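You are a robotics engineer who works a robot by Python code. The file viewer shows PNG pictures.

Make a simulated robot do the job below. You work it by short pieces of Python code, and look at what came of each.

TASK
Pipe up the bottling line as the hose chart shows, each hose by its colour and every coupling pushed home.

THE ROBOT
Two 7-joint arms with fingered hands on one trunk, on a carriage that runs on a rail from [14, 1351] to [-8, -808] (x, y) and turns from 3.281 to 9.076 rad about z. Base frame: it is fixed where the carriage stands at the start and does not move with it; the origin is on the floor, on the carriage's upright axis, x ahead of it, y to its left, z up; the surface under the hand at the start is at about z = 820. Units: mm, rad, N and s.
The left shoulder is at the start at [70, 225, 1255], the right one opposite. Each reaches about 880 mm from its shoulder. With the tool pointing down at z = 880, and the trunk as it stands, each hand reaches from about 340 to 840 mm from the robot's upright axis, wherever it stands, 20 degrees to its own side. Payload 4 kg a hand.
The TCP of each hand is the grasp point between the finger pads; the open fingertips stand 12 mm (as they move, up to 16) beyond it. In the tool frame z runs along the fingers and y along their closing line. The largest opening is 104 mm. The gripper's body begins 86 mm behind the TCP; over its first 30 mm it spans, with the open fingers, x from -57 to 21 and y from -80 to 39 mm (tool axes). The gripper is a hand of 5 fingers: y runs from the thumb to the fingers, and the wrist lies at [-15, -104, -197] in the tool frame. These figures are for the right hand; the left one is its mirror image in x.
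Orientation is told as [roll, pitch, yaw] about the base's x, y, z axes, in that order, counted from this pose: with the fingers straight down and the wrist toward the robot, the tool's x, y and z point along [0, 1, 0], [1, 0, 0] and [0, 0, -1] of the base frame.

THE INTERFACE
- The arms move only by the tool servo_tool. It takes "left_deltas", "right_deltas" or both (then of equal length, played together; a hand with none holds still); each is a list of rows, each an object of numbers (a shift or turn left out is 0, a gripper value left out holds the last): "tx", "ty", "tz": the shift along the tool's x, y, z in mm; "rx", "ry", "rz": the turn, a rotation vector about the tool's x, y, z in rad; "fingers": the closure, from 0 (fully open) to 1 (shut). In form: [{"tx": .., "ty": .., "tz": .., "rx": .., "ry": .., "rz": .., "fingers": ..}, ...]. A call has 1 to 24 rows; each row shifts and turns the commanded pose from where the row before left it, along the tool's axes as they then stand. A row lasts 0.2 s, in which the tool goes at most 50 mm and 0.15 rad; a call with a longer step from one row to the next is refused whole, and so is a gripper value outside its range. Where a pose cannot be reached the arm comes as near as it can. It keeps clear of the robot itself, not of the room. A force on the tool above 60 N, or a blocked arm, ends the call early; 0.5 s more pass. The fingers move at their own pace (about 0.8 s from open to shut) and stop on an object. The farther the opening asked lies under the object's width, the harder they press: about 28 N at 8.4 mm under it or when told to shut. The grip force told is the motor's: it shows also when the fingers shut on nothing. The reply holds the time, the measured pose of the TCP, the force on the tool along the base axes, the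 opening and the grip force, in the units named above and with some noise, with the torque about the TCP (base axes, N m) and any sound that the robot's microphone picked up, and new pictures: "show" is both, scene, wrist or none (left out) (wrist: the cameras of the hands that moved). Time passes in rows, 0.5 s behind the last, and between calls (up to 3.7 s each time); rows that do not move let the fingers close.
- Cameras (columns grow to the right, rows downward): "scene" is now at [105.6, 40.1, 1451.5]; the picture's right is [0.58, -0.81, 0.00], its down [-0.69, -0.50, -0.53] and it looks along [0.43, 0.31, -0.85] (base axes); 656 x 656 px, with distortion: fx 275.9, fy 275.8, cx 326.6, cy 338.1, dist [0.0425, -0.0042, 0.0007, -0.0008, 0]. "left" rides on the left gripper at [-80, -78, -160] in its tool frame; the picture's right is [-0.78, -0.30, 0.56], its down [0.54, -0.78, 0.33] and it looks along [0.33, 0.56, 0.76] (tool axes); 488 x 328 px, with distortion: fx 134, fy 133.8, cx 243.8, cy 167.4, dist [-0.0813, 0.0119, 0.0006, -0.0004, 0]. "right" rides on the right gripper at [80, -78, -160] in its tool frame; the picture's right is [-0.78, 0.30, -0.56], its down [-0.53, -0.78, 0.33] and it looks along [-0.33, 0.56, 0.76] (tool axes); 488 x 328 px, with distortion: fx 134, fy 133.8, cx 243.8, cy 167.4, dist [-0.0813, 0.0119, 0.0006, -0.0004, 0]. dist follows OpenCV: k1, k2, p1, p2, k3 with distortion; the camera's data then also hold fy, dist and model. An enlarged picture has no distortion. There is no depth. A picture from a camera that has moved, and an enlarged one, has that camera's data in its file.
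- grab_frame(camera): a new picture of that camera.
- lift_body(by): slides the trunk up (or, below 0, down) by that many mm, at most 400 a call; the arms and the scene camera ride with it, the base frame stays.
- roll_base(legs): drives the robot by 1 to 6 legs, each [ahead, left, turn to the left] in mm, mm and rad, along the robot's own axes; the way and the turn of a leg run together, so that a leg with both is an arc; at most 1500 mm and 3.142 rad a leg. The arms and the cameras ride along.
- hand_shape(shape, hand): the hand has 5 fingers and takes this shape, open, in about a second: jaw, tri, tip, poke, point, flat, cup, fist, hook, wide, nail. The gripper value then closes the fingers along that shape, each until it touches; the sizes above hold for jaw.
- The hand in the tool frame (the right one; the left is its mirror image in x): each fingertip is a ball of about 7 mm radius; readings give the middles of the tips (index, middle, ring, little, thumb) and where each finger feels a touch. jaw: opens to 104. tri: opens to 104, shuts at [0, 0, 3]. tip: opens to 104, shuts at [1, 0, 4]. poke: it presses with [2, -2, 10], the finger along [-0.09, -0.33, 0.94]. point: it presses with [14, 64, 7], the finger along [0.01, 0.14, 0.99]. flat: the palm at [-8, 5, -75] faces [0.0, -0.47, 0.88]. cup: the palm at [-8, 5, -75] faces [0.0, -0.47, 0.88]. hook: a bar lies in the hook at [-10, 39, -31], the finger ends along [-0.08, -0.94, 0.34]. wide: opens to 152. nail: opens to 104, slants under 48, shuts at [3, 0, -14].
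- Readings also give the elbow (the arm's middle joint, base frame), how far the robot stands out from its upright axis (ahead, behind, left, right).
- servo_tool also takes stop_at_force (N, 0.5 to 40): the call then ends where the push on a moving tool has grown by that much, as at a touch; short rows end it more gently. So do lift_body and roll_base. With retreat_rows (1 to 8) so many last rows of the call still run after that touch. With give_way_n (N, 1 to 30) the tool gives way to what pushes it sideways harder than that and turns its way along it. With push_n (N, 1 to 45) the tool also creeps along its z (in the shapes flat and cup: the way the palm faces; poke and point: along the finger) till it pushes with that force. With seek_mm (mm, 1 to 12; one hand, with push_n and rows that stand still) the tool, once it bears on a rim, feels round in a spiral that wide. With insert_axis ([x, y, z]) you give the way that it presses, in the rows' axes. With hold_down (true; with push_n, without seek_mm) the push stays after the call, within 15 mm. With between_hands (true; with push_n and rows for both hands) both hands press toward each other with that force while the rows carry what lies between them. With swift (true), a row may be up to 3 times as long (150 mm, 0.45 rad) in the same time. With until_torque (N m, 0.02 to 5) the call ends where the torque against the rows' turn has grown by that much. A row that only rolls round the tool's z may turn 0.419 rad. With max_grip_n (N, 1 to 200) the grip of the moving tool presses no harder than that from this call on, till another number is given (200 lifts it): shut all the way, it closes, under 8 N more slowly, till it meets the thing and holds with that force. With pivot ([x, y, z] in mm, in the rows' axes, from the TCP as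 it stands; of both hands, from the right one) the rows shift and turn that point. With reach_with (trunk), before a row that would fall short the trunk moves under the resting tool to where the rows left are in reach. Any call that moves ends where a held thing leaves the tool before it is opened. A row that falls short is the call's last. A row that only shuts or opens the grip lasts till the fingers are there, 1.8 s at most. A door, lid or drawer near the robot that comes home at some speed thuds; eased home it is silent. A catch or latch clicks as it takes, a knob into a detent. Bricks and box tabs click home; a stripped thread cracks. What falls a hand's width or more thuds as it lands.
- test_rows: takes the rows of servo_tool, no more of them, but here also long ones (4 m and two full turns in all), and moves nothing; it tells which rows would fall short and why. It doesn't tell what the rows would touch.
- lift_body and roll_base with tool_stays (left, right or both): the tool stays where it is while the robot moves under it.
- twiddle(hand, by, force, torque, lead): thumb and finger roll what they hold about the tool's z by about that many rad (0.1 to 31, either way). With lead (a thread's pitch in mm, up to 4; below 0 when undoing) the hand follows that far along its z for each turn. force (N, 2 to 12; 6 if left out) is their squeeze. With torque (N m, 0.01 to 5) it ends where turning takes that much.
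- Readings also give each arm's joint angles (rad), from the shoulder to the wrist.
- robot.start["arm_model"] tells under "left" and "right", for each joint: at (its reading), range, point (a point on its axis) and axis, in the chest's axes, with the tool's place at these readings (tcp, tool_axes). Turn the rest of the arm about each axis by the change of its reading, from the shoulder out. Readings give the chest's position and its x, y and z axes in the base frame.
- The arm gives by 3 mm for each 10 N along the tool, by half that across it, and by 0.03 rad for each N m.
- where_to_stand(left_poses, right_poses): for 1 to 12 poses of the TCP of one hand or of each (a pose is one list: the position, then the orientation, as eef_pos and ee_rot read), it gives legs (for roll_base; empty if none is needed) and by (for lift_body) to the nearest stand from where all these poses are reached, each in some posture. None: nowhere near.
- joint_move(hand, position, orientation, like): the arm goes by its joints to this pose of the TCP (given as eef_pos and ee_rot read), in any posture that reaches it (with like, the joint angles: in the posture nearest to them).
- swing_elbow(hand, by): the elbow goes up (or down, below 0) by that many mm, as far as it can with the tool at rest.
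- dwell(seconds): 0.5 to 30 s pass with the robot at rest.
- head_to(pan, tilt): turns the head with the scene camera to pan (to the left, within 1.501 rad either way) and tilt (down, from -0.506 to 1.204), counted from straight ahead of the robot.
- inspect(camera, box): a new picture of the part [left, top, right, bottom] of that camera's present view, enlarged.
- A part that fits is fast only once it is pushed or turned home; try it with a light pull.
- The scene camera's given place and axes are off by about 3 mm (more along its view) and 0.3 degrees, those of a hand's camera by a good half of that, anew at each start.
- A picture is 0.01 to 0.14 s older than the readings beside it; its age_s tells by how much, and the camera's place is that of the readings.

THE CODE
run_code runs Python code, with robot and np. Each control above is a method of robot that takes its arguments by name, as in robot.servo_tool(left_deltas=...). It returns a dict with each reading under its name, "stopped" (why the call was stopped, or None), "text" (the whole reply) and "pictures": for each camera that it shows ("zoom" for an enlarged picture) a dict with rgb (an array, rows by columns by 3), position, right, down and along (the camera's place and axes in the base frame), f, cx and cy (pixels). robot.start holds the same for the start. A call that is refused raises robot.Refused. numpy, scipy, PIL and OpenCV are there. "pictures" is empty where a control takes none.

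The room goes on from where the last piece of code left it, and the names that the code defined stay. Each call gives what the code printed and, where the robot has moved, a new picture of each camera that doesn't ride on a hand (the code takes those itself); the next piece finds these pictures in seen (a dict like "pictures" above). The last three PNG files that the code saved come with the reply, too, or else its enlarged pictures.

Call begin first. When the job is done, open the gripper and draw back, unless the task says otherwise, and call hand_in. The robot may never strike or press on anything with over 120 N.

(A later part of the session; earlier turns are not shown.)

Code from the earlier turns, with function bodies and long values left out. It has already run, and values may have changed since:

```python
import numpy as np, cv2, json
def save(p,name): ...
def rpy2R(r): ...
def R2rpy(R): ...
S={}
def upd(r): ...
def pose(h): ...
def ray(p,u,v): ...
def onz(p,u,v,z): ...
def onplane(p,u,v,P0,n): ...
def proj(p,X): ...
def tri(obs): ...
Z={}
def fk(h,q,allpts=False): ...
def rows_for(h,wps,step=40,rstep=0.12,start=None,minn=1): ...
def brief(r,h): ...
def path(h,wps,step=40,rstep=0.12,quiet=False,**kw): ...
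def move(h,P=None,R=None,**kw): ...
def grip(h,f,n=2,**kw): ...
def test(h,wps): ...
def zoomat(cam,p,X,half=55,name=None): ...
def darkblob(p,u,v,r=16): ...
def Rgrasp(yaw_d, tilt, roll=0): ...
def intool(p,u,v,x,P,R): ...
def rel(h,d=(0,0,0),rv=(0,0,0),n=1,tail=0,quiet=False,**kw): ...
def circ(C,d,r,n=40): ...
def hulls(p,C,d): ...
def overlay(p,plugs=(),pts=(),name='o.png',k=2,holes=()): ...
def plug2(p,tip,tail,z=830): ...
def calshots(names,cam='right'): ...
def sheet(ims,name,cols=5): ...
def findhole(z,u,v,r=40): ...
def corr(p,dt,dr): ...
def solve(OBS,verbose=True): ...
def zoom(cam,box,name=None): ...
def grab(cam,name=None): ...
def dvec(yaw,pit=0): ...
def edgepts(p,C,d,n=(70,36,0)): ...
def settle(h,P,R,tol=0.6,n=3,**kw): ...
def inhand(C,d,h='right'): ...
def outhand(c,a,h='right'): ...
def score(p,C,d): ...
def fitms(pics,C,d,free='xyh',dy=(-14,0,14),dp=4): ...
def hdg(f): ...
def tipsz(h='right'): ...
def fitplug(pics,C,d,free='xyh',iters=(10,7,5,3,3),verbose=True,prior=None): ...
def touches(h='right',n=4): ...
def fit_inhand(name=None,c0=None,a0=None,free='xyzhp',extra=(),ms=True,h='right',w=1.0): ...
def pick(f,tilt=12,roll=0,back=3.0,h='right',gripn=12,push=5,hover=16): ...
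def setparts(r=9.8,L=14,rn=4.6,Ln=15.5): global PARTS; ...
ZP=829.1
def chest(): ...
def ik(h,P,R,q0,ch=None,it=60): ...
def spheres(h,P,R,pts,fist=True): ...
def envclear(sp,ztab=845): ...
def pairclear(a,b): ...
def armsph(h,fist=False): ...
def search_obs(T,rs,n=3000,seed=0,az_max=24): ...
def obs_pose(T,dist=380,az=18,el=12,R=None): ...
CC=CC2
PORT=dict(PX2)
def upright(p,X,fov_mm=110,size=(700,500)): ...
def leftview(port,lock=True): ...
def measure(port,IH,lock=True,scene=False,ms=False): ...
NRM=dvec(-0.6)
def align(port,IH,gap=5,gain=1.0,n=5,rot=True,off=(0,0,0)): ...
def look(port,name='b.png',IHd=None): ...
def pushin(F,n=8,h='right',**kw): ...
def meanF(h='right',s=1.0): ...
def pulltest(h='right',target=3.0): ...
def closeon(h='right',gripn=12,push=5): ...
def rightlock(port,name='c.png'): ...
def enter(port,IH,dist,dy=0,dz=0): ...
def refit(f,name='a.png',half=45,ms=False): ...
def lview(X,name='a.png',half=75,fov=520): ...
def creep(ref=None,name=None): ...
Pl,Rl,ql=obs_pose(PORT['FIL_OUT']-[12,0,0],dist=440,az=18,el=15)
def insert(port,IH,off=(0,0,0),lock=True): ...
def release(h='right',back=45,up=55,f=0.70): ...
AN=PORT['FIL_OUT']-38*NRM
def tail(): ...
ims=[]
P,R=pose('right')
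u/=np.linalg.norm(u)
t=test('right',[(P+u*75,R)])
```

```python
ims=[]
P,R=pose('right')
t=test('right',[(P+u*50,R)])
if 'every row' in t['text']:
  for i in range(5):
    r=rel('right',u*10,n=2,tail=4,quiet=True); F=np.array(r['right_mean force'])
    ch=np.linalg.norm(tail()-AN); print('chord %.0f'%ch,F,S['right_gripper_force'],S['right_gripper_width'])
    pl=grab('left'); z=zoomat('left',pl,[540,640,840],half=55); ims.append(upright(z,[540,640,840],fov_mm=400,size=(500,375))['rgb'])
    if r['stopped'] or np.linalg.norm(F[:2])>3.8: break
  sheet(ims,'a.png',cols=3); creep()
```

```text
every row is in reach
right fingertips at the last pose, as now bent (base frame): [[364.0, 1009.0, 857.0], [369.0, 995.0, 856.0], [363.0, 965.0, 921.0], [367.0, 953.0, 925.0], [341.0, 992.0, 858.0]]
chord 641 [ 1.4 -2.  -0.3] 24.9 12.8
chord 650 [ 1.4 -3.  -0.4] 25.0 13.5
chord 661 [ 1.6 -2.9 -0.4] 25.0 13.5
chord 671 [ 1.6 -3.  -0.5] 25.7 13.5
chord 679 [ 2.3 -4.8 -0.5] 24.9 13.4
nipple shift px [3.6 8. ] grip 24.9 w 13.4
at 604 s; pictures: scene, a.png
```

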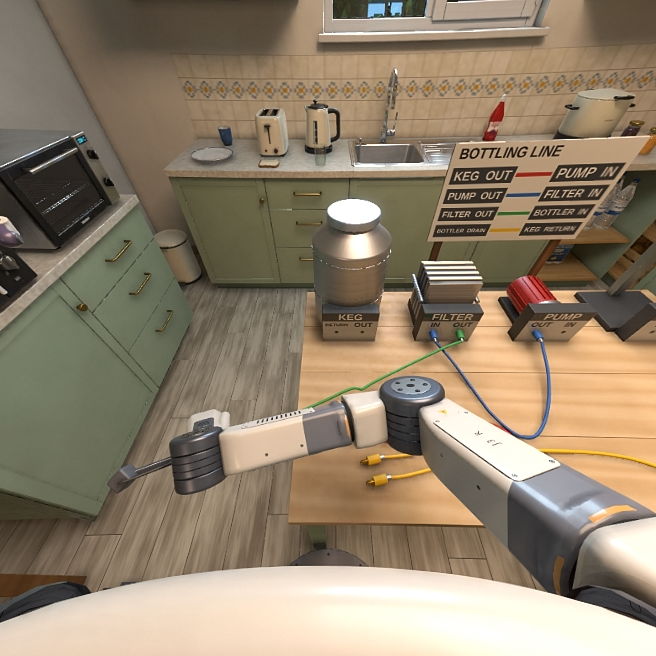

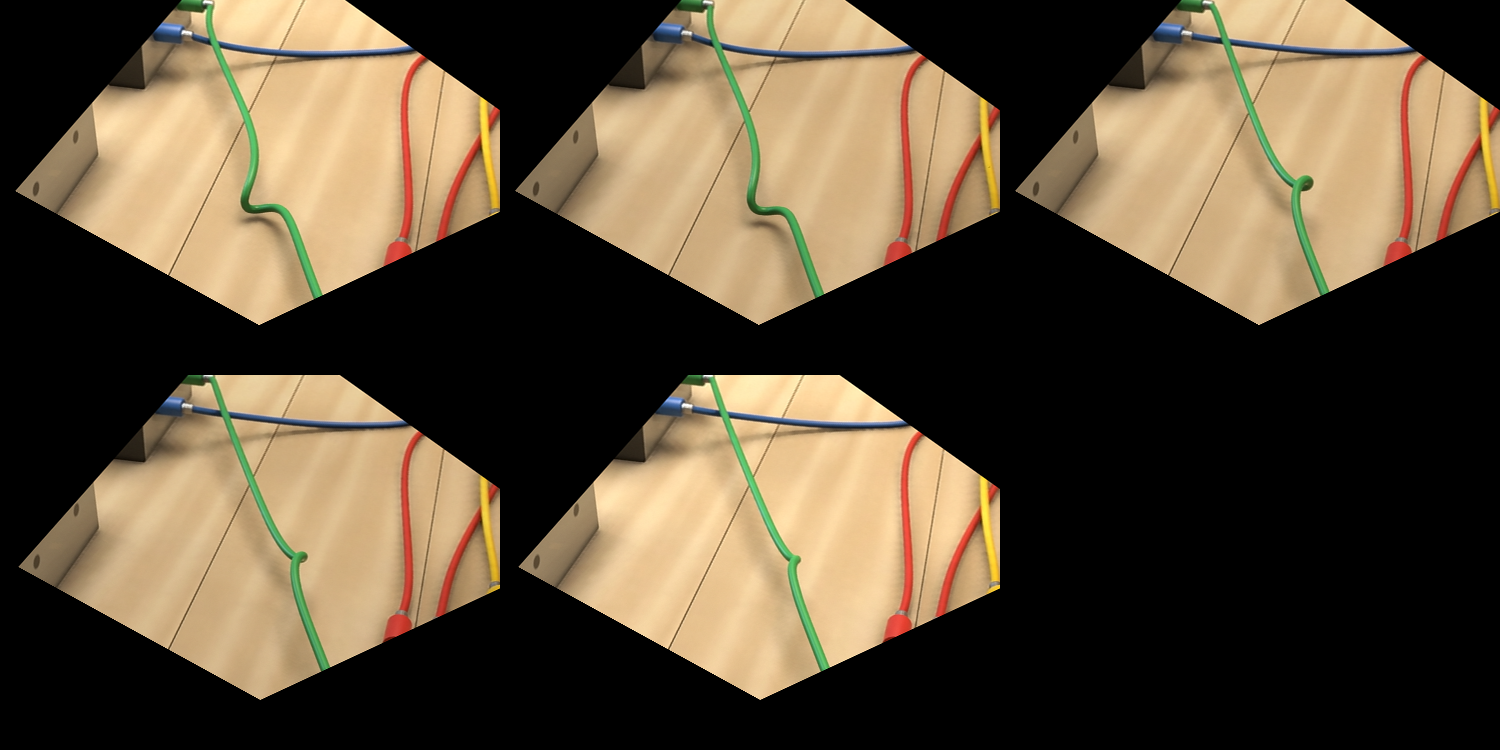

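```python
ims=[]
for i,dd in enumerate([40,40,40,50]):
    r=rel('right',-u*dd,n=3,tail=2,quiet=True); F=np.array(r['right_mean force'])
    ch=np.linalg.norm(tail()-AN); print('chord %.0f'%ch,F,S['right_gripper_force'],S['right_gripper_width'])
    pl=grab('left'); z=zoomat('left',pl,[550,600,840],half=55); ims.append(upright(z,[550,600,840],fov_mm=450,size=(600,450))['rgb'])
sheet(ims,'a.png',cols=2); creep(name='c.png')
```

```text
chord 642 [ 0.1 -0.6 -0.3] 17.3 13.9
chord 603 [ 0.5 -0.4 -0.2] 17.8 13.9
chord 562 [-0.1  0.  -0.3] 17.1 13.9
chord 511 [-0.4  0.3 -0.2] 17.2 14.0
nipple shift px [2.5 8.6] grip 17.2 w 14.0
at 612 s; pictures: scene, a.png, c.png
```

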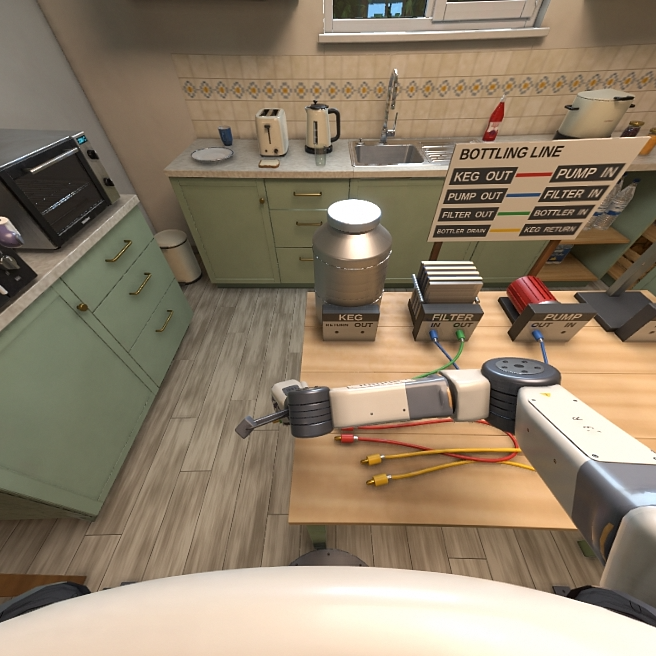

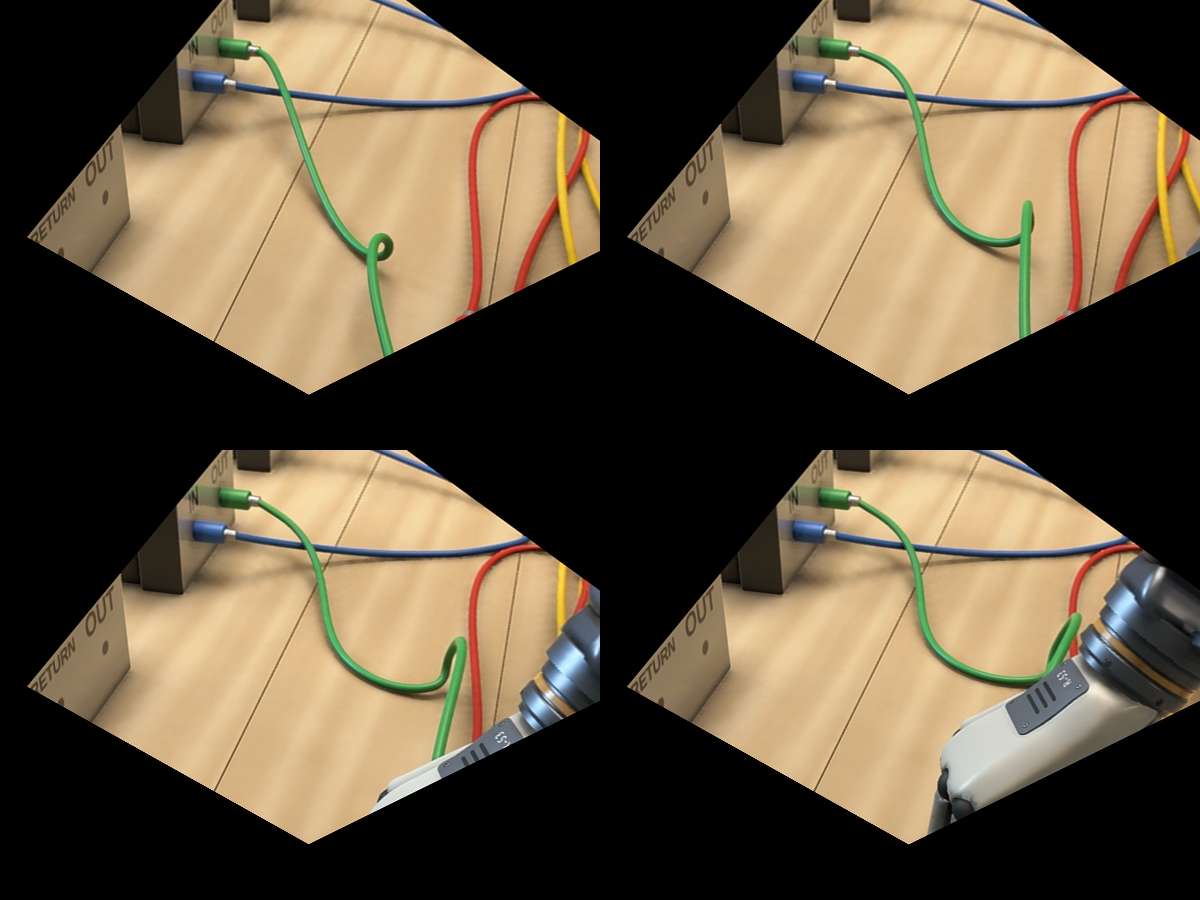

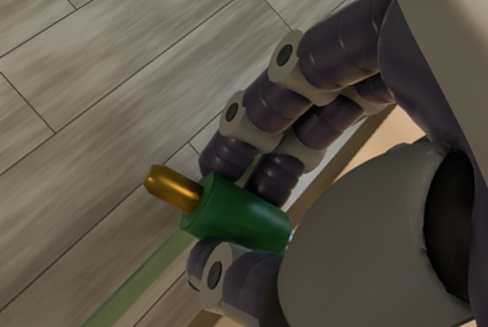

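```python
print(S['right_joint angles'],S['robot x, y, heading'],pose('right')[0])
for wp in ([([450,720,900],Rgrasp(125,7,0)),([440,600,930],Rgrasp(150,7,0)),([440,480,950],Rgrasp(170,7,0)),([450,400,950],Rgrasp(190,7,0))],
           [([470,720,900],Rgrasp(125,7,0)),([500,620,900],Rgrasp(150,7,0)),([500,600,880],Rgrasp(170,7,0)),([500,600,880],Rgrasp(190,7,0))],
           [([450,720,900],Rgrasp(125,7,0)),([440,600,930],Rgrasp(130,30,0)),([440,480,950],Rgrasp(110,60,0)),([450,400,950],Rgrasp(50,60,0))]):
    t=test('right',wp)
p=grab('scene'); ph=grab('right','a.png')
```

```text
[1.018, 0.253, -1.674, 1.888, -2.772, 1.267, -1.696] [7.5, 740.5, -0.014] [426.1 842.5 858.9]
right hand would fall short: row 2, 3, 4 (row 2: joint 7 at its end (1 is at the shoulder); short by 8.0 mm and 0.035 rad; another posture of the arm reaches the last pose; with reach_with the robot looks for a place from which the rows are in reach)
right fingertips at the last pose, as now bent (base frame): [[441.0, 412.0, 949.0], [458.0, 415.0, 948.0], [485.0, 404.0, 1014.0], [497.0, 404.0, 1018.0], [454.0, 386.0, 949.0]]
right hand would fall short: row 2, 3, 4 (row 2: joint 7 at its end (1 is at the shoulder); short by 10.0 mm and 0.07 rad; another posture of the arm reaches the last pose; with reach_with the robot looks for a place from which the rows are in reach)
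right fingertips at the last pose, as now bent (base frame): [[490.0, 612.0, 879.0], [507.0, 615.0, 877.0], [535.0, 604.0, 944.0], [546.0, 604.0, 947.0], [503.0, 586.0, 879.0]]
right hand would fall short: row 2, 3, 4 (row 2: joint 7 at its end (1 is at the shoulder); short by 6.0 mm and 0.017 rad; another posture of the arm reaches the last pose; with reach_with the robot looks for a place from which the rows are in reach)
right fingertips at the last pose, as now bent (base frame): [[465.0, 400.0, 957.0], [459.0, 392.0, 943.0], [403.0, 350.0, 963.0], [395.0, 344.0, 956.0], [441.0, 414.0, 950.0]]
at 612 s; pictures: scene, a.png
```

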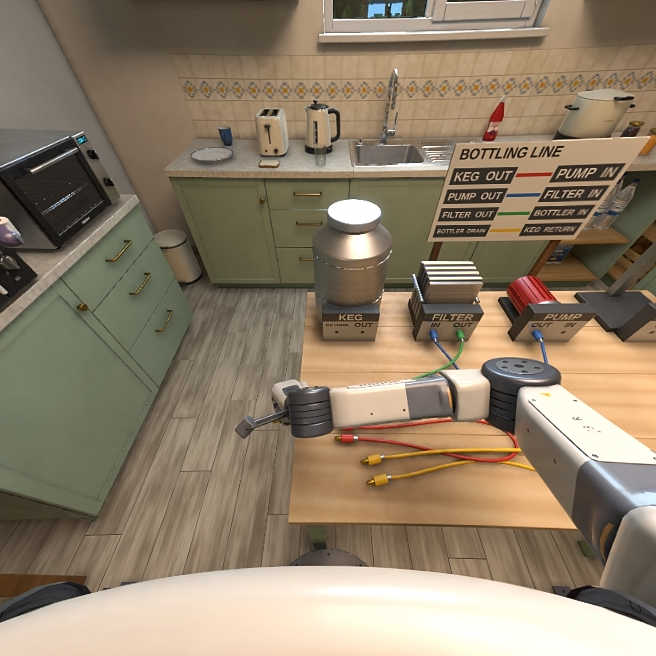

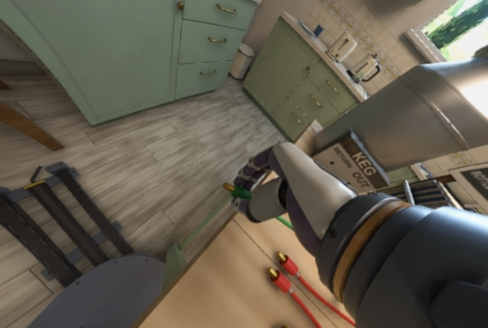

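```python
REF=zoom('right',[195,150,290,214])
t=test('right',[([405,840,925],Rgrasp(130,7,0)),([385,840,945],Rgrasp(155,7,0)),([385,840,945],Rgrasp(183,5,0))])
def hand_rel(x,z,hd,tilt=7,dy=0,step=14):
    P,R=pose('right'); wp=[([x,P[1]+dy,z],Rgrasp(hd,tilt,0))]
    t=robot.test_rows(right_deltas=rows_for('right',wp,step=4000,rstep=1.0))
    if 'every row' not in t['text']: print(t['text']); return None
    return path('right',wp,step=step,rstep=0.08)
def drive(dy):
    r=upd(robot.roll_base(legs=[[0,dy,0]])); print('base',S['robot x, y, heading'],'hand',pose('right')[0],'stop',r['stopped'],'g',S['right_gripper_force'],S['right_gripper_width'],'F',S['right_contact_force']); return r
if 'every row' in t['text']:
    hand_rel(405,925,130); drive(-140); hand_rel(385,945,155); creep()
    lview([520,560,860],'a.png',half=80,fov=600)
    drive(-140); hand_rel(385,945,175,6); creep(name='c.png')
    lview([520,520,860],'b.png',half=90,fov=600)
```

```text
every row is in reach
right fingertips at the last pose, as now bent (base frame): [[376.0, 853.0, 943.0], [393.0, 854.0, 942.0], [417.0, 839.0, 1010.0], [428.0, 838.0, 1014.0], [386.0, 825.0, 943.0]]
right pos [404.6 842.  926.3] rpy [0.122, 0.002, 0.701] F [-0.6, -0.1, 0.4] w 14.0 g 16.8 stop: None
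    right_touch: [[8.4, 8.5, 3.3], [-9.6, 8.5, 2.2], -, -, [0.2, -11.4, 2.3]]
base [6.8, 600.3, -0.01] hand [403.9 702.2 927.2] stop None g 17.5 14.0 F [-0.2, -0.1, -0.7]
right pos [385.  702.3 943.6] rpy [0.121, -0.001, 1.126] F [0.4, 0.6, 0.0] w 14.0 g 17.9 stop: None
    right_touch: [[7.8, 8.6, 3.5], [-9.2, 8.2, 3.3], -, -, [0.4, -11.1, 2.8]]
nipple shift px [-1.2 -1. ] grip 17.9 w 14.0
base [6.7, 458.8, -0.013] hand [383.5 564.9 945.9] stop None g 17.6 14.0 F [0.1, -0.2, -0.6]
right pos [385.4 563.4 944.6] rpy [0.107, 0.001, 1.482] F [0.0, -0.1, 0.7] w 13.9 g 17.2 stop: None
    right_touch: [[7.4, 7.6, 3.1], [-9.0, 8.1, 2.7], -, -, [-0.5, -10.9, 2.5]]
nipple shift px [-0.4  0. ] grip 17.2 w 13.9
at 621 s; pictures: scene, a.png, c.png, b.png
```

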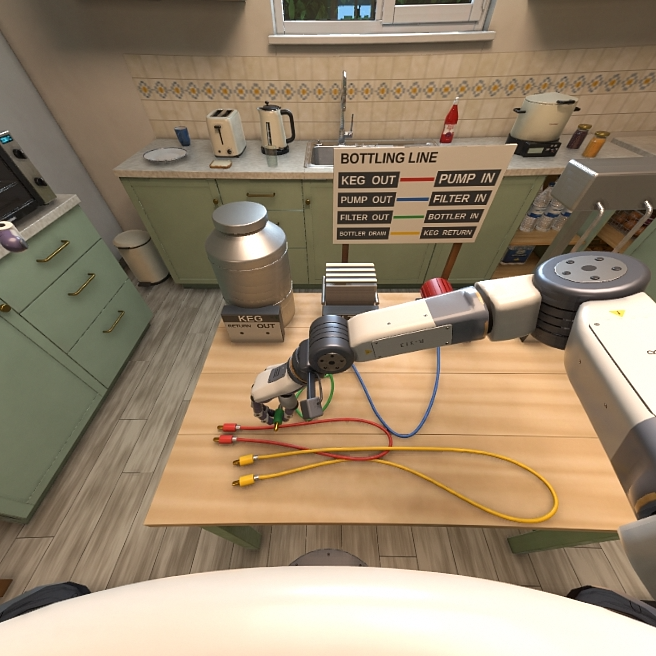

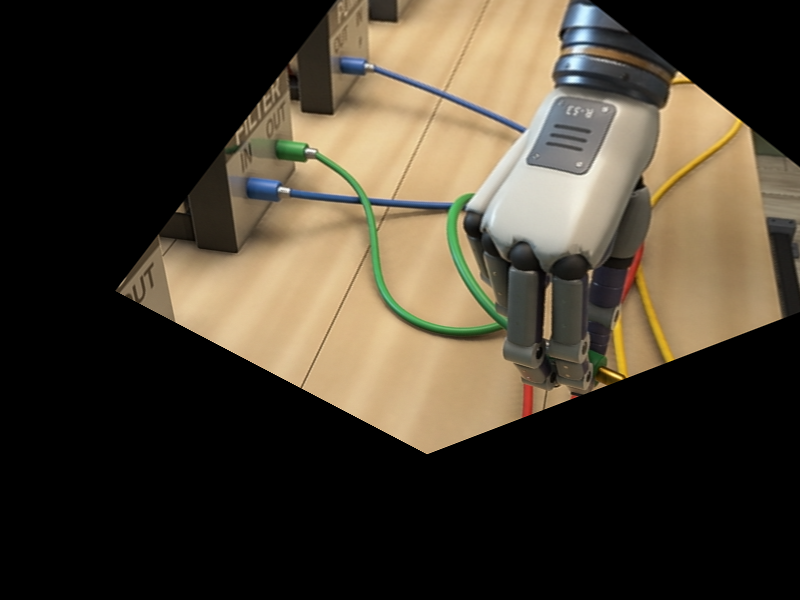

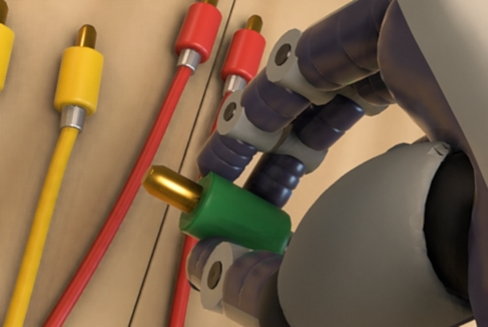

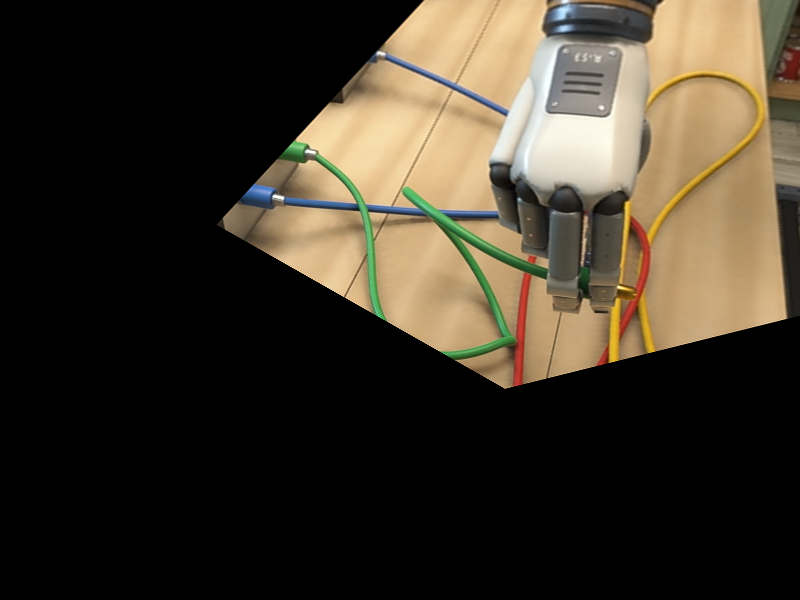

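```python
move('left',[470,900,1120],Rl,step=45)
print('pair',pairclear(armsph('left',True),armsph('right')))
lview([500,500,880],'a.png',half=75,fov=520)
p=grab('scene'); zoomat('scene',p,[500,500,880],half=75,name='b.png'); grab('right','c.png')
```

```text
left pos [ 468.6  898.2 1122.7] rpy [1.603, 0.052, -2.551] F [0.0, 0.3, -0.4] w 0.0 g 0.0 stop: None
pair 294.0921185207404
at 623 s; pictures: scene, a.png, b.png, c.png
```

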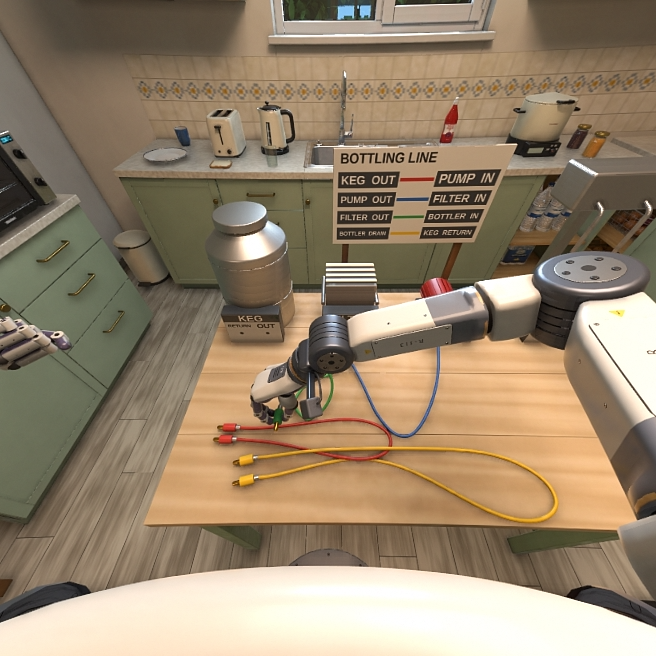

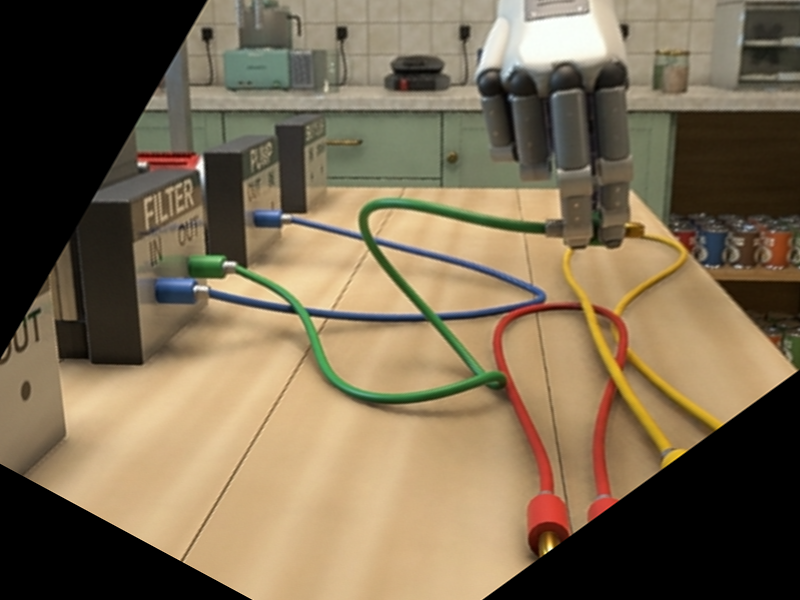

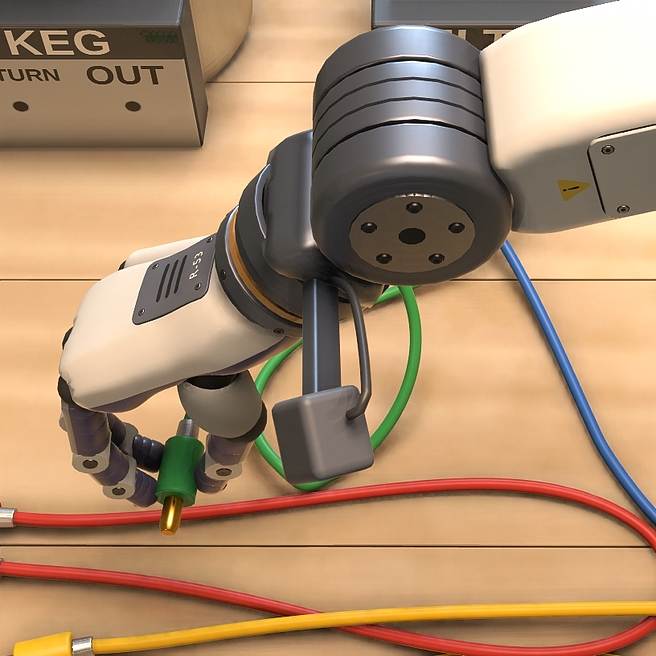

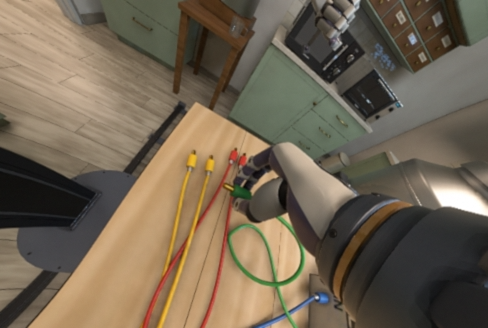

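```python
wp1=[([440,580,965],Rgrasp(135,7,0)),([510,560,975],Rgrasp(85,7,0))]
wp2=[([560,470,975],Rgrasp(45,7,0)),([570,370,970],Rgrasp(20,7,0))]
t=test('right',wp1+wp2)
if 'every row' in t['text']:
    path('right',wp1,step=14,rstep=0.09); c=creep(); lview([500,480,880],'a.png',half=75,fov=520)
    if c<8:
        path('right',wp2,step=14,rstep=0.09); c=creep(name='c.png'); lview([500,440,880],'b.png',half=75,fov=520)
```

```text
every row is in reach
right fingertips at the last pose, as now bent (base frame): [[585.0, 363.0, 967.0], [568.0, 356.0, 965.0], [538.0, 363.0, 1032.0], [527.0, 361.0, 1036.0], [565.0, 386.0, 966.0]]
right pos [510.5 561.  973.8] rpy [0.124, 0.003, -0.079] F [-0.4, 0.3, -0.7] w 13.3 g 17.7 stop: None
    right_touch: [[8.2, 8.2, 3.0], [-7.9, 8.6, 2.3], -, -, [0.1, -11.3, 2.9]]
nipple shift px [-2.1  0.8] grip 17.7 w 13.3
right pos [567.7 368.6 971.9] rpy [0.122, -0.006, -1.226] F [0.8, -0.5, 0.2] w 13.5 g 17.7 stop: None
    right_touch: [[8.6, 8.6, 3.1], [-7.6, 8.5, 2.8], -, -, [0.1, -10.8, 3.3]]
nipple shift px [-0.9 -1.2] grip 17.7 w 13.5
at 631 s; pictures: scene, a.png, c.png, b.png
```

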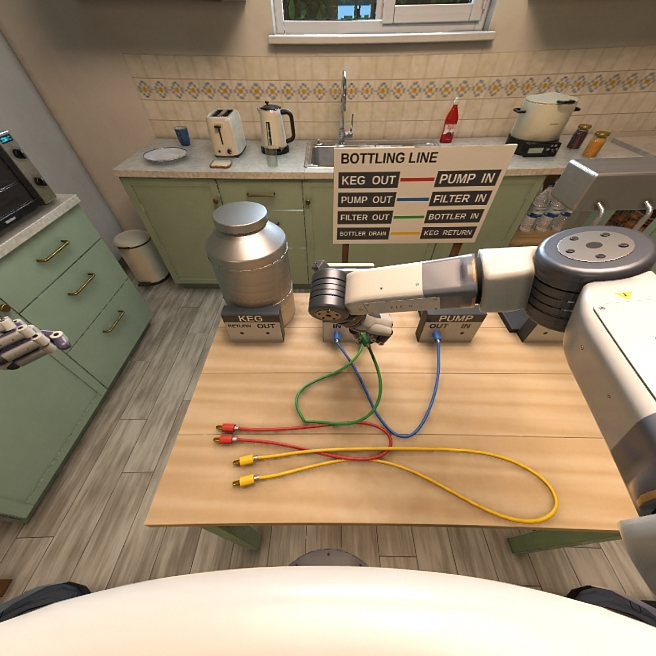

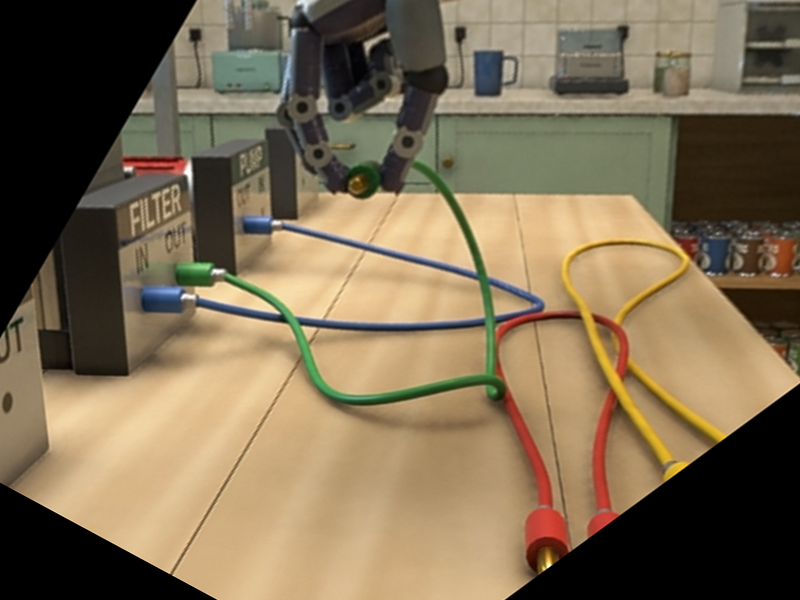

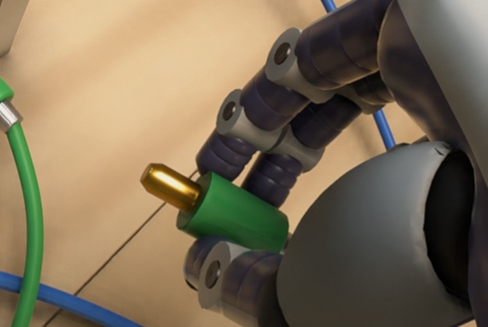

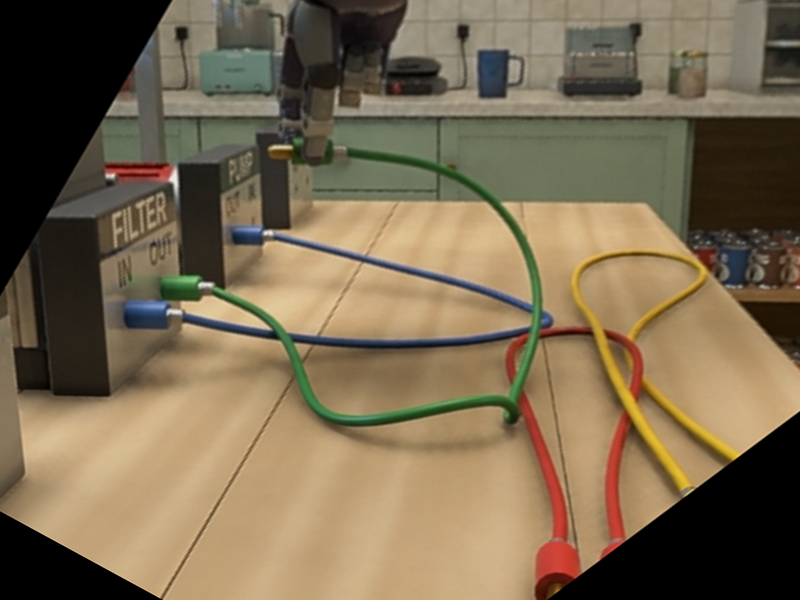

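```python
wp=[([570,190,950],Rgrasp(0,7,0))]
path('right',wp,step=16,rstep=0.08); creep()
p=grab('scene'); zb1=zoomat('scene',p,[800,-180,1100],half=70,name='a.png')
pB=corr(Z['B'],*CC['scene']); im=cv2.resize(pB['rgb'][140:350,340:490],None,fx=4,fy=4,interpolation=cv2.INTER_CUBIC); save(im,'b.png')
```

```text
right pos [570.8 189.5 947. ] rpy [0.127, 0.001, -1.568] F [-0.3, -0.1, -0.3] w 13.5 g 17.3 stop: None
    right_touch: [[8.3, 7.9, 3.3], [-7.7, 8.0, 3.3], -, -, [0.5, -10.9, 2.8]]
nipple shift px [ 0.2 -2.7] grip 17.3 w 13.5
at 634 s; pictures: scene, a.png, b.png
```

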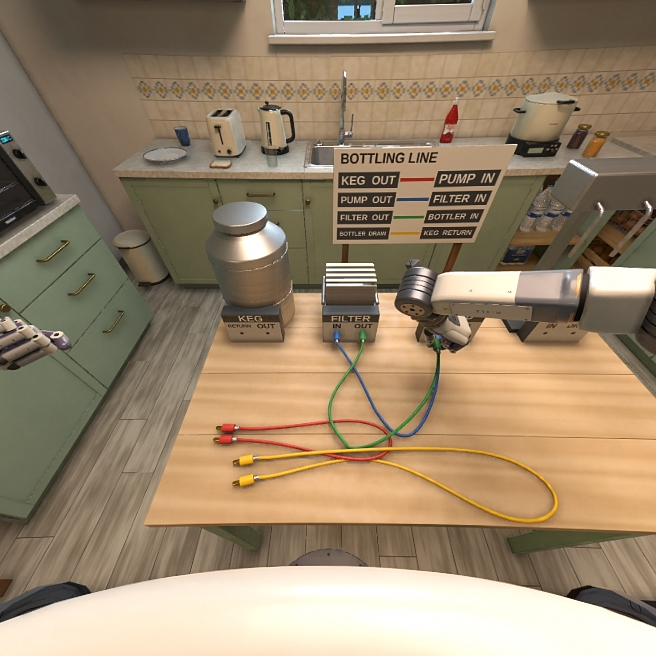

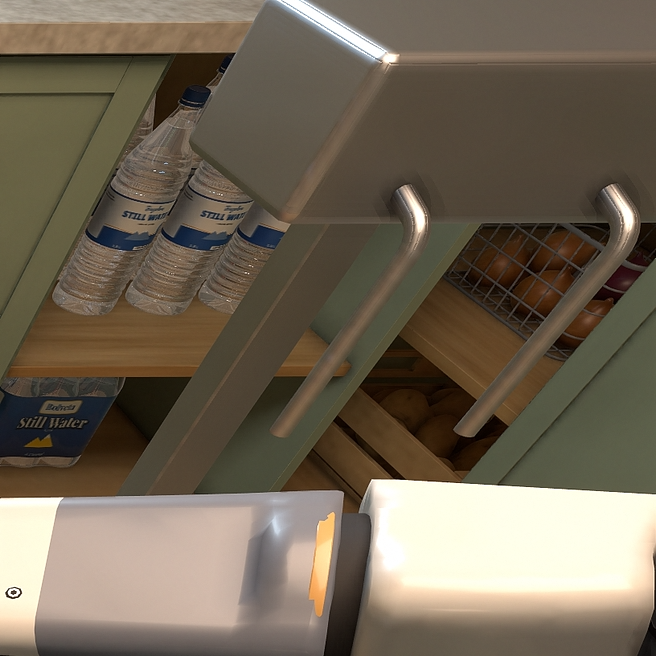

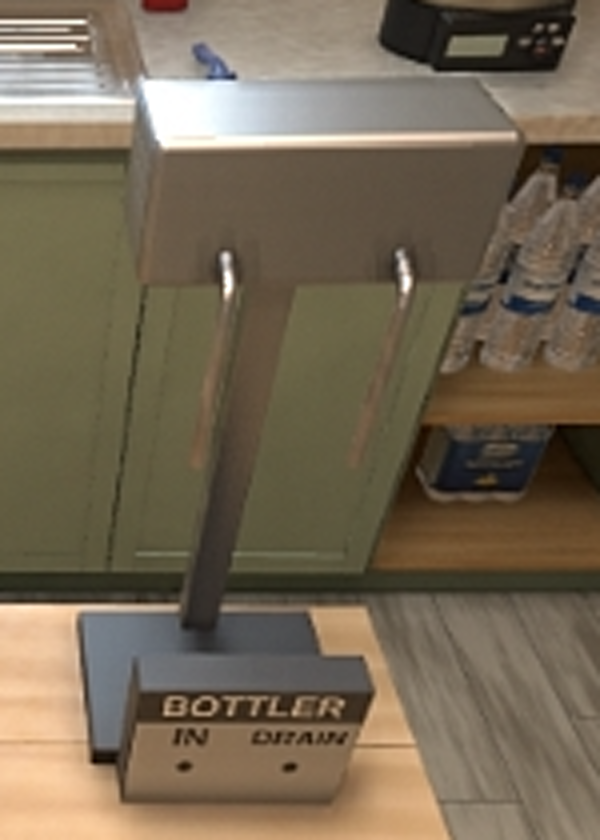

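```python
f=lambda u,v:(340+(u+.5)/4-.5,140+(v+.5)/4-.5)
for n,a,b in [('tipL',(198,467),(280,433)),('tipR',(354,467),(465,432)),('bendL',(229,285),(416,225)),('head',(147,284),(285,221))]:
    print(n,tri([(pB,)+f(*a),(zb1,)+b]))
drive(-200); c=creep()
if c<8: drive(-157); creep(name='c.png')
print(meanF())
```

```text
tipL (array([ 763.2, -155.5, 1059.4]), [0.1, 0.1])
tipR (array([ 761.8, -254.8, 1059.7]), [0.3, 0.3])
bendL (array([ 770.9, -155.4, 1170.7]), [0.8, 0.8])
head (array([ 796.7, -112.9, 1160.7]), [0.3, 0.3])
base [1.4, 252.6, -0.014] hand [569.9 -16.8 947.1] stop None g 17.1 14.1 F [0.2, -0.1, -0.1]
nipple shift px [ 2.  -5.8] grip 17.1 w 14.1
base [-0.8, 100.1, -0.015] hand [ 567.7 -170.4  947.6] stop None g 18.0 14.0 F [0.0, -0.8, -0.2]
nipple shift px [  6.5 -11.2] grip 18.0 w 14.0
[-0.1 -0.1 -0.3]
at 644 s; pictures: scene, c.png
```

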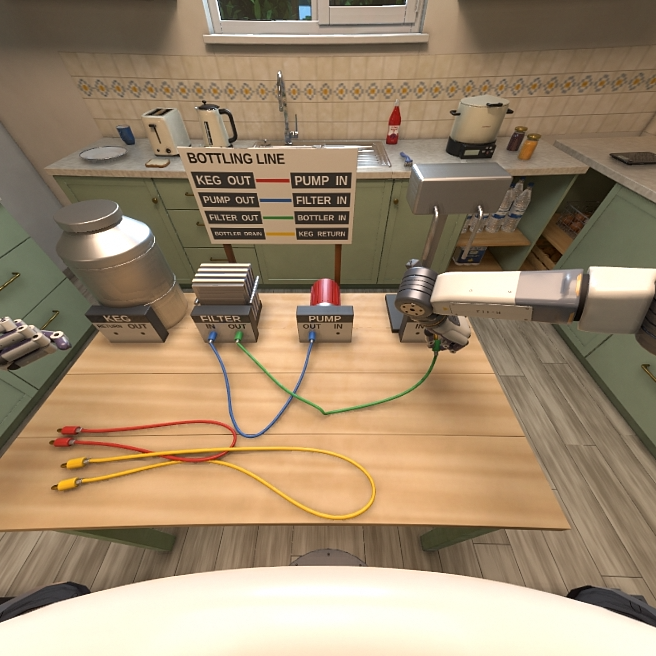

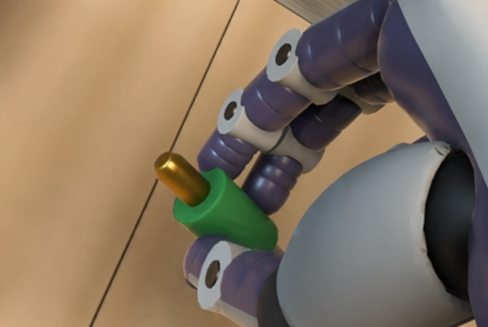

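```python
path('right',[([590,-168,880],Rgrasp(5,0,0)),([600,-168,846],Rgrasp(8,-4,0))],step=14,rstep=0.06)
rel('right',(0,0,-16),n=8,stop_at_force=2.5)
grip('right',0.70,max_grip_n=200)
z=zoom('right',[170,130,310,224],'a.png')
rel('right',(0,0,30),n=4,tail=1)
move('right',[590,-165,878],Rgrasp(5,12,0),rstep=0.07); upd(robot.dwell(seconds=0.5))
ph=grab('right'); zh=zoomat('right',ph,[600,-160,830],half=55,name='b.png')
```

```text
right pos [ 601.3 -168.1  844.4] rpy [-0.067, 0.007, -1.432] F [-0.4, -0.4, 0.2] w 0.1 g 25.6 stop: None
    heard: thud
right pos [ 599.8 -169.4  830.7] rpy [-0.066, 0.007, -1.432] F [0.6, 0.3, -1.1] w 0.1 g 25.1 stop: None
right pos [ 599.8 -169.3  830.9] rpy [-0.066, 0.007, -1.432] F [0.8, -0.3, -0.8] w 13.6 g 0.0 stop: None
right pos [ 600.7 -169.7  859.9] rpy [-0.062, 0.006, -1.434] F [0.0, 0.0, -0.7] w 13.6 g 0.0 stop: None
right pos [ 591.6 -163.1  879.3] rpy [0.205, -0.002, -1.479] F [-0.5, 0.3, -0.1] w 13.7 g 0.1 stop: None
at 660 s; pictures: scene, a.png, b.png
```

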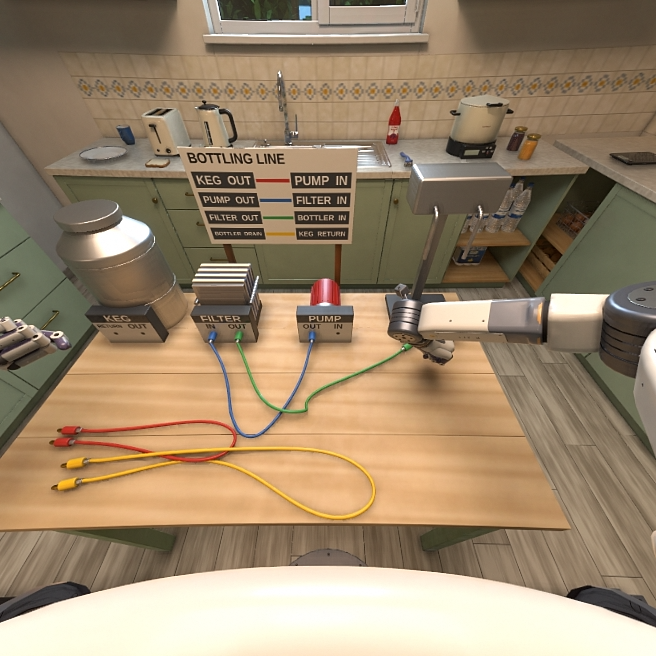

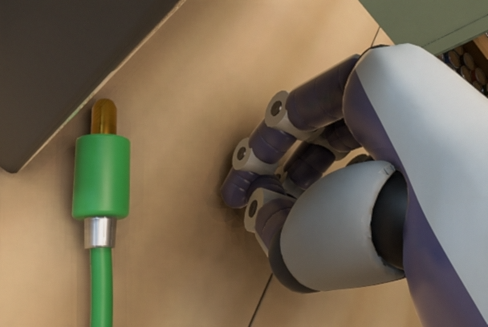

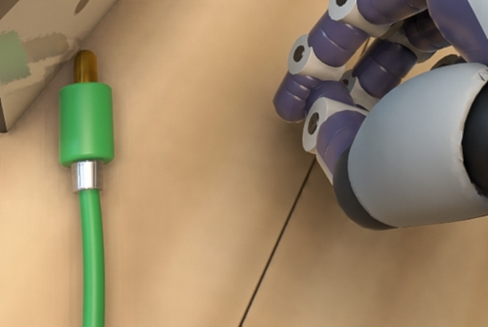

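```python
grip('right',0.3,n=2); grip('right',0.70,n=2); print(S['right_fingertips'])
ph=grab('right'); zh=zoomat('right',ph,[630,-130,830],half=65)
o=zoomat('right',ph,[600,-160,830],half=55)
GA=plug2(o,(86,52),(88,190),ZP); GA=fitplug([zh],*GA); overlay(zh,[GA],name='a.png',k=1.5)
for hd in (-55,-40,-25):
    Rp=Rgrasp(hd,11,0); print(hd); test('right',[(GA[0]+[-20,0,70],Rp),(GA[0]+[0,0,4],Rp)])
print(S['right_joint angles'])
```

```text
right pos [ 591.4 -162.8  879.5] rpy [0.205, -0.002, -1.479] F [0.2, 0.3, -0.5] w 72.7 g 0.0 stop: None
right pos [ 591.4 -162.8  879.5] rpy [0.205, -0.002, -1.479] F [-0.2, -0.2, -0.4] w 31.9 g 0.1 stop: None
[[9.3, 23.1, 3.6], [-9.1, 21.8, 4.6], [-24.9, -7.9, -54.4], [-35.9, -8.1, -62.0], [-0.4, -24.0, 2.9]]
plug [ 659.4 -140.4  829.1] heading -55.1 len 53.6
fit [ 659.7 -140.   829.1] yaw -54.8 pitch 0.0 med res 0.45 n 75
-55
right hand would fall short: row 3 (row 3: joint 4 at its end (1 is at the shoulder); short by 55.0 mm and 0.0 rad; the last pose is in reach with the trunk moved by -150.0 mm; with reach_with the robot looks for a place from which the rows are in reach)
right fingertips at the last pose, as now bent (base frame): [[645.0, -162.0, 830.0], [635.0, -147.0, 826.0], [644.0, -108.0, 881.0], [638.0, -98.0, 886.0], [678.0, -128.0, 829.0]]
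-40
right hand would fall short: row 2 (row 2: the arm is stretched; short by 11.0 mm and 0.0 rad; the last pose is in reach with the trunk moved by -50.0 mm; with reach_with the robot looks for a place from which the rows are in reach)
right fingertips at the last pose, as now bent (base frame): [[650.0, -165.0, 830.0], [638.0, -153.0, 826.0], [636.0, -113.0, 881.0], [627.0, -104.0, 886.0], [674.0, -123.0, 829.0]]
-25
every row is in reach
right fingertips at the last pose, as now bent (base frame): [[657.0, -166.0, 830.0], [641.0, -157.0, 826.0], [629.0, -120.0, 881.0], [619.0, -114.0, 886.0], [669.0, -119.0, 829.0]]
[1.447, 0.567, -1.981, 1.546, -2.192, 1.553, -0.447]
at 665 s; pictures: scene, a.png
```

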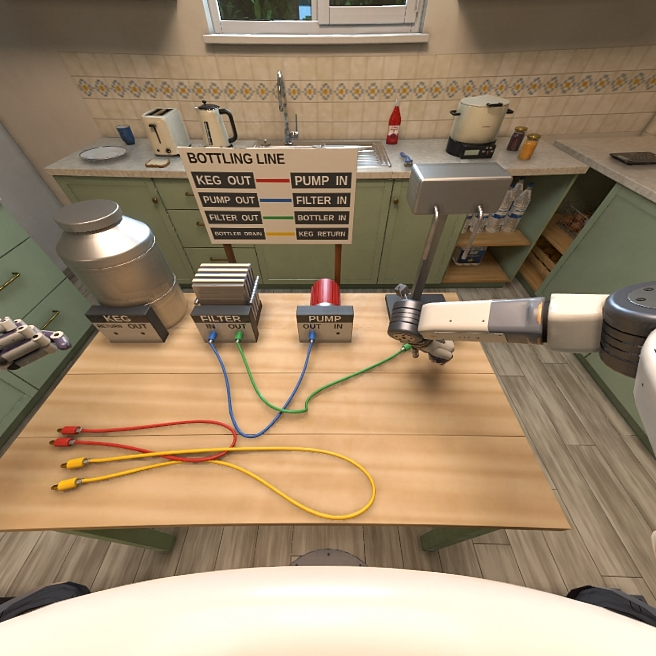

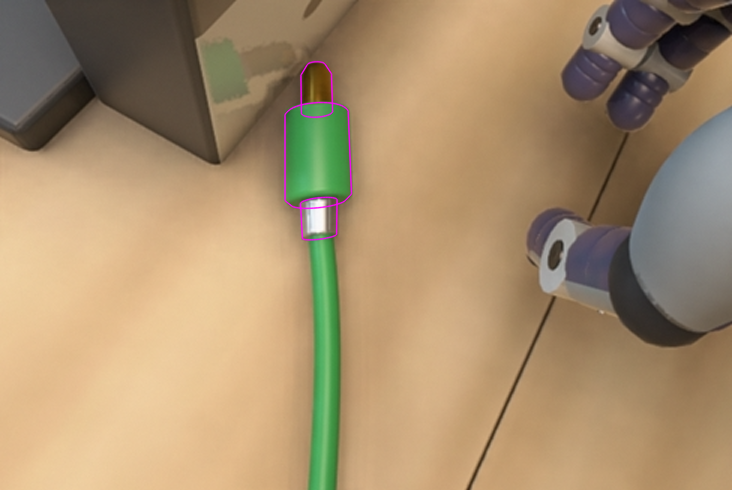

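```python
move('left',[430,520,1230],Rl,step=45)
move('right',[590,-140,1000],Rgrasp(-10,11,0),step=25)
r=upd(robot.lift_body(by=-110)); print(pose('right')[0],pose('left')[0])
Rp=Rgrasp(-42,11,5)
T=np.array([640,-112,0.])
wp=[([610,-120,890],Rgrasp(-30,11,3)),(T+[0,0,875],Rp)]
t=test('right',wp+[(T+[0,0,834],Rp),(T+[-55,-15,835],Rp)])
if 'every row' in t['text']:
    path('right',wp,step=12,rstep=0.06,stop_at_force=4); print(S['right_joint angles'],'pair',pairclear(armsph('left',True),armsph('right')))
    move('right',T+[0,0,850],Rp,step=5,stop_at_force=3)
    r=rel('right',(0,0,-20),n=10,stop_at_force=2.5); tipsz()
    zoom('right',[170,130,310,224],'a.png')
```

```text
left pos [ 429.   521.9 1229.3] rpy [1.602, 0.052, -2.551] F [0.6, 0.4, -0.3] w 0.0 g 0.0 stop: None
right pos [ 589.8 -140.2  998.7] rpy [0.187, 0.001, -1.748] F [0.8, 0.7, 0.6] w 30.9 g 0.1 stop: None
[ 587.3 -140.5  888.8] [ 429.9  521.3 1119.3]
every row is in reach
right fingertips at the last pose, as now bent (base frame): [[578.0, -150.0, 835.0], [565.0, -138.0, 831.0], [568.0, -95.0, 883.0], [560.0, -85.0, 887.0], [603.0, -109.0, 830.0]]
right pos [ 639.2 -111.2  874.9] rpy [0.198, -0.09, -2.301] F [0.1, -0.3, 0.8] w 30.9 g 0.0 stop: None
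[1.58, 0.056, -2.086, 0.684, -1.529, 1.925, -0.246] pair 424.9688236340886
right pos [ 641.6 -112.   849.5] rpy [0.193, -0.085, -2.306] F [0.3, -0.1, 0.1] w 30.9 g 0.0 stop: None
right pos [ 642.3 -111.6  834.5] rpy [0.193, -0.085, -2.306] F [-0.4, -0.3, 0.8] w 30.8 g 0.1 stop: stopped in row 10 (right hand): the force on the tool changed by as much as was asked; the commanded pose now lies on the row's line, as far along as the tool got
    right_touch: [-, -, -, -, [-5.5, -25.5, 12.3]]
tips tool [[9.3, 23.1, 3.6], [-9.1, 21.8, 4.6], [-0.4, -24.0, 2.9]] z [834.7 830.1 829.6]
at 677 s; pictures: scene, a.png
```

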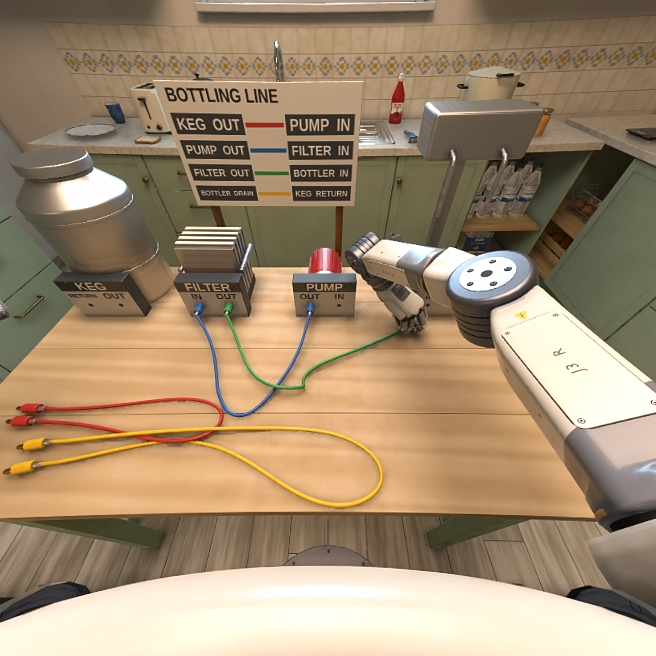

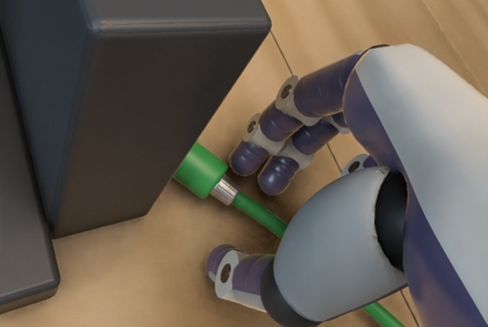

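```python
import inspect as _i
print(pose('right'))
p=grab('right','r.png'); p=grab('scene','s.png')
```

```text
(array([ 642.3, -111.6,  834.5]), array([[ 0.7, -0.7,  0.1],
       [-0.6, -0.7, -0.2],
       [ 0.2,  0.1, -1. ]]))
at 677 s; pictures: r.png, s.png
```

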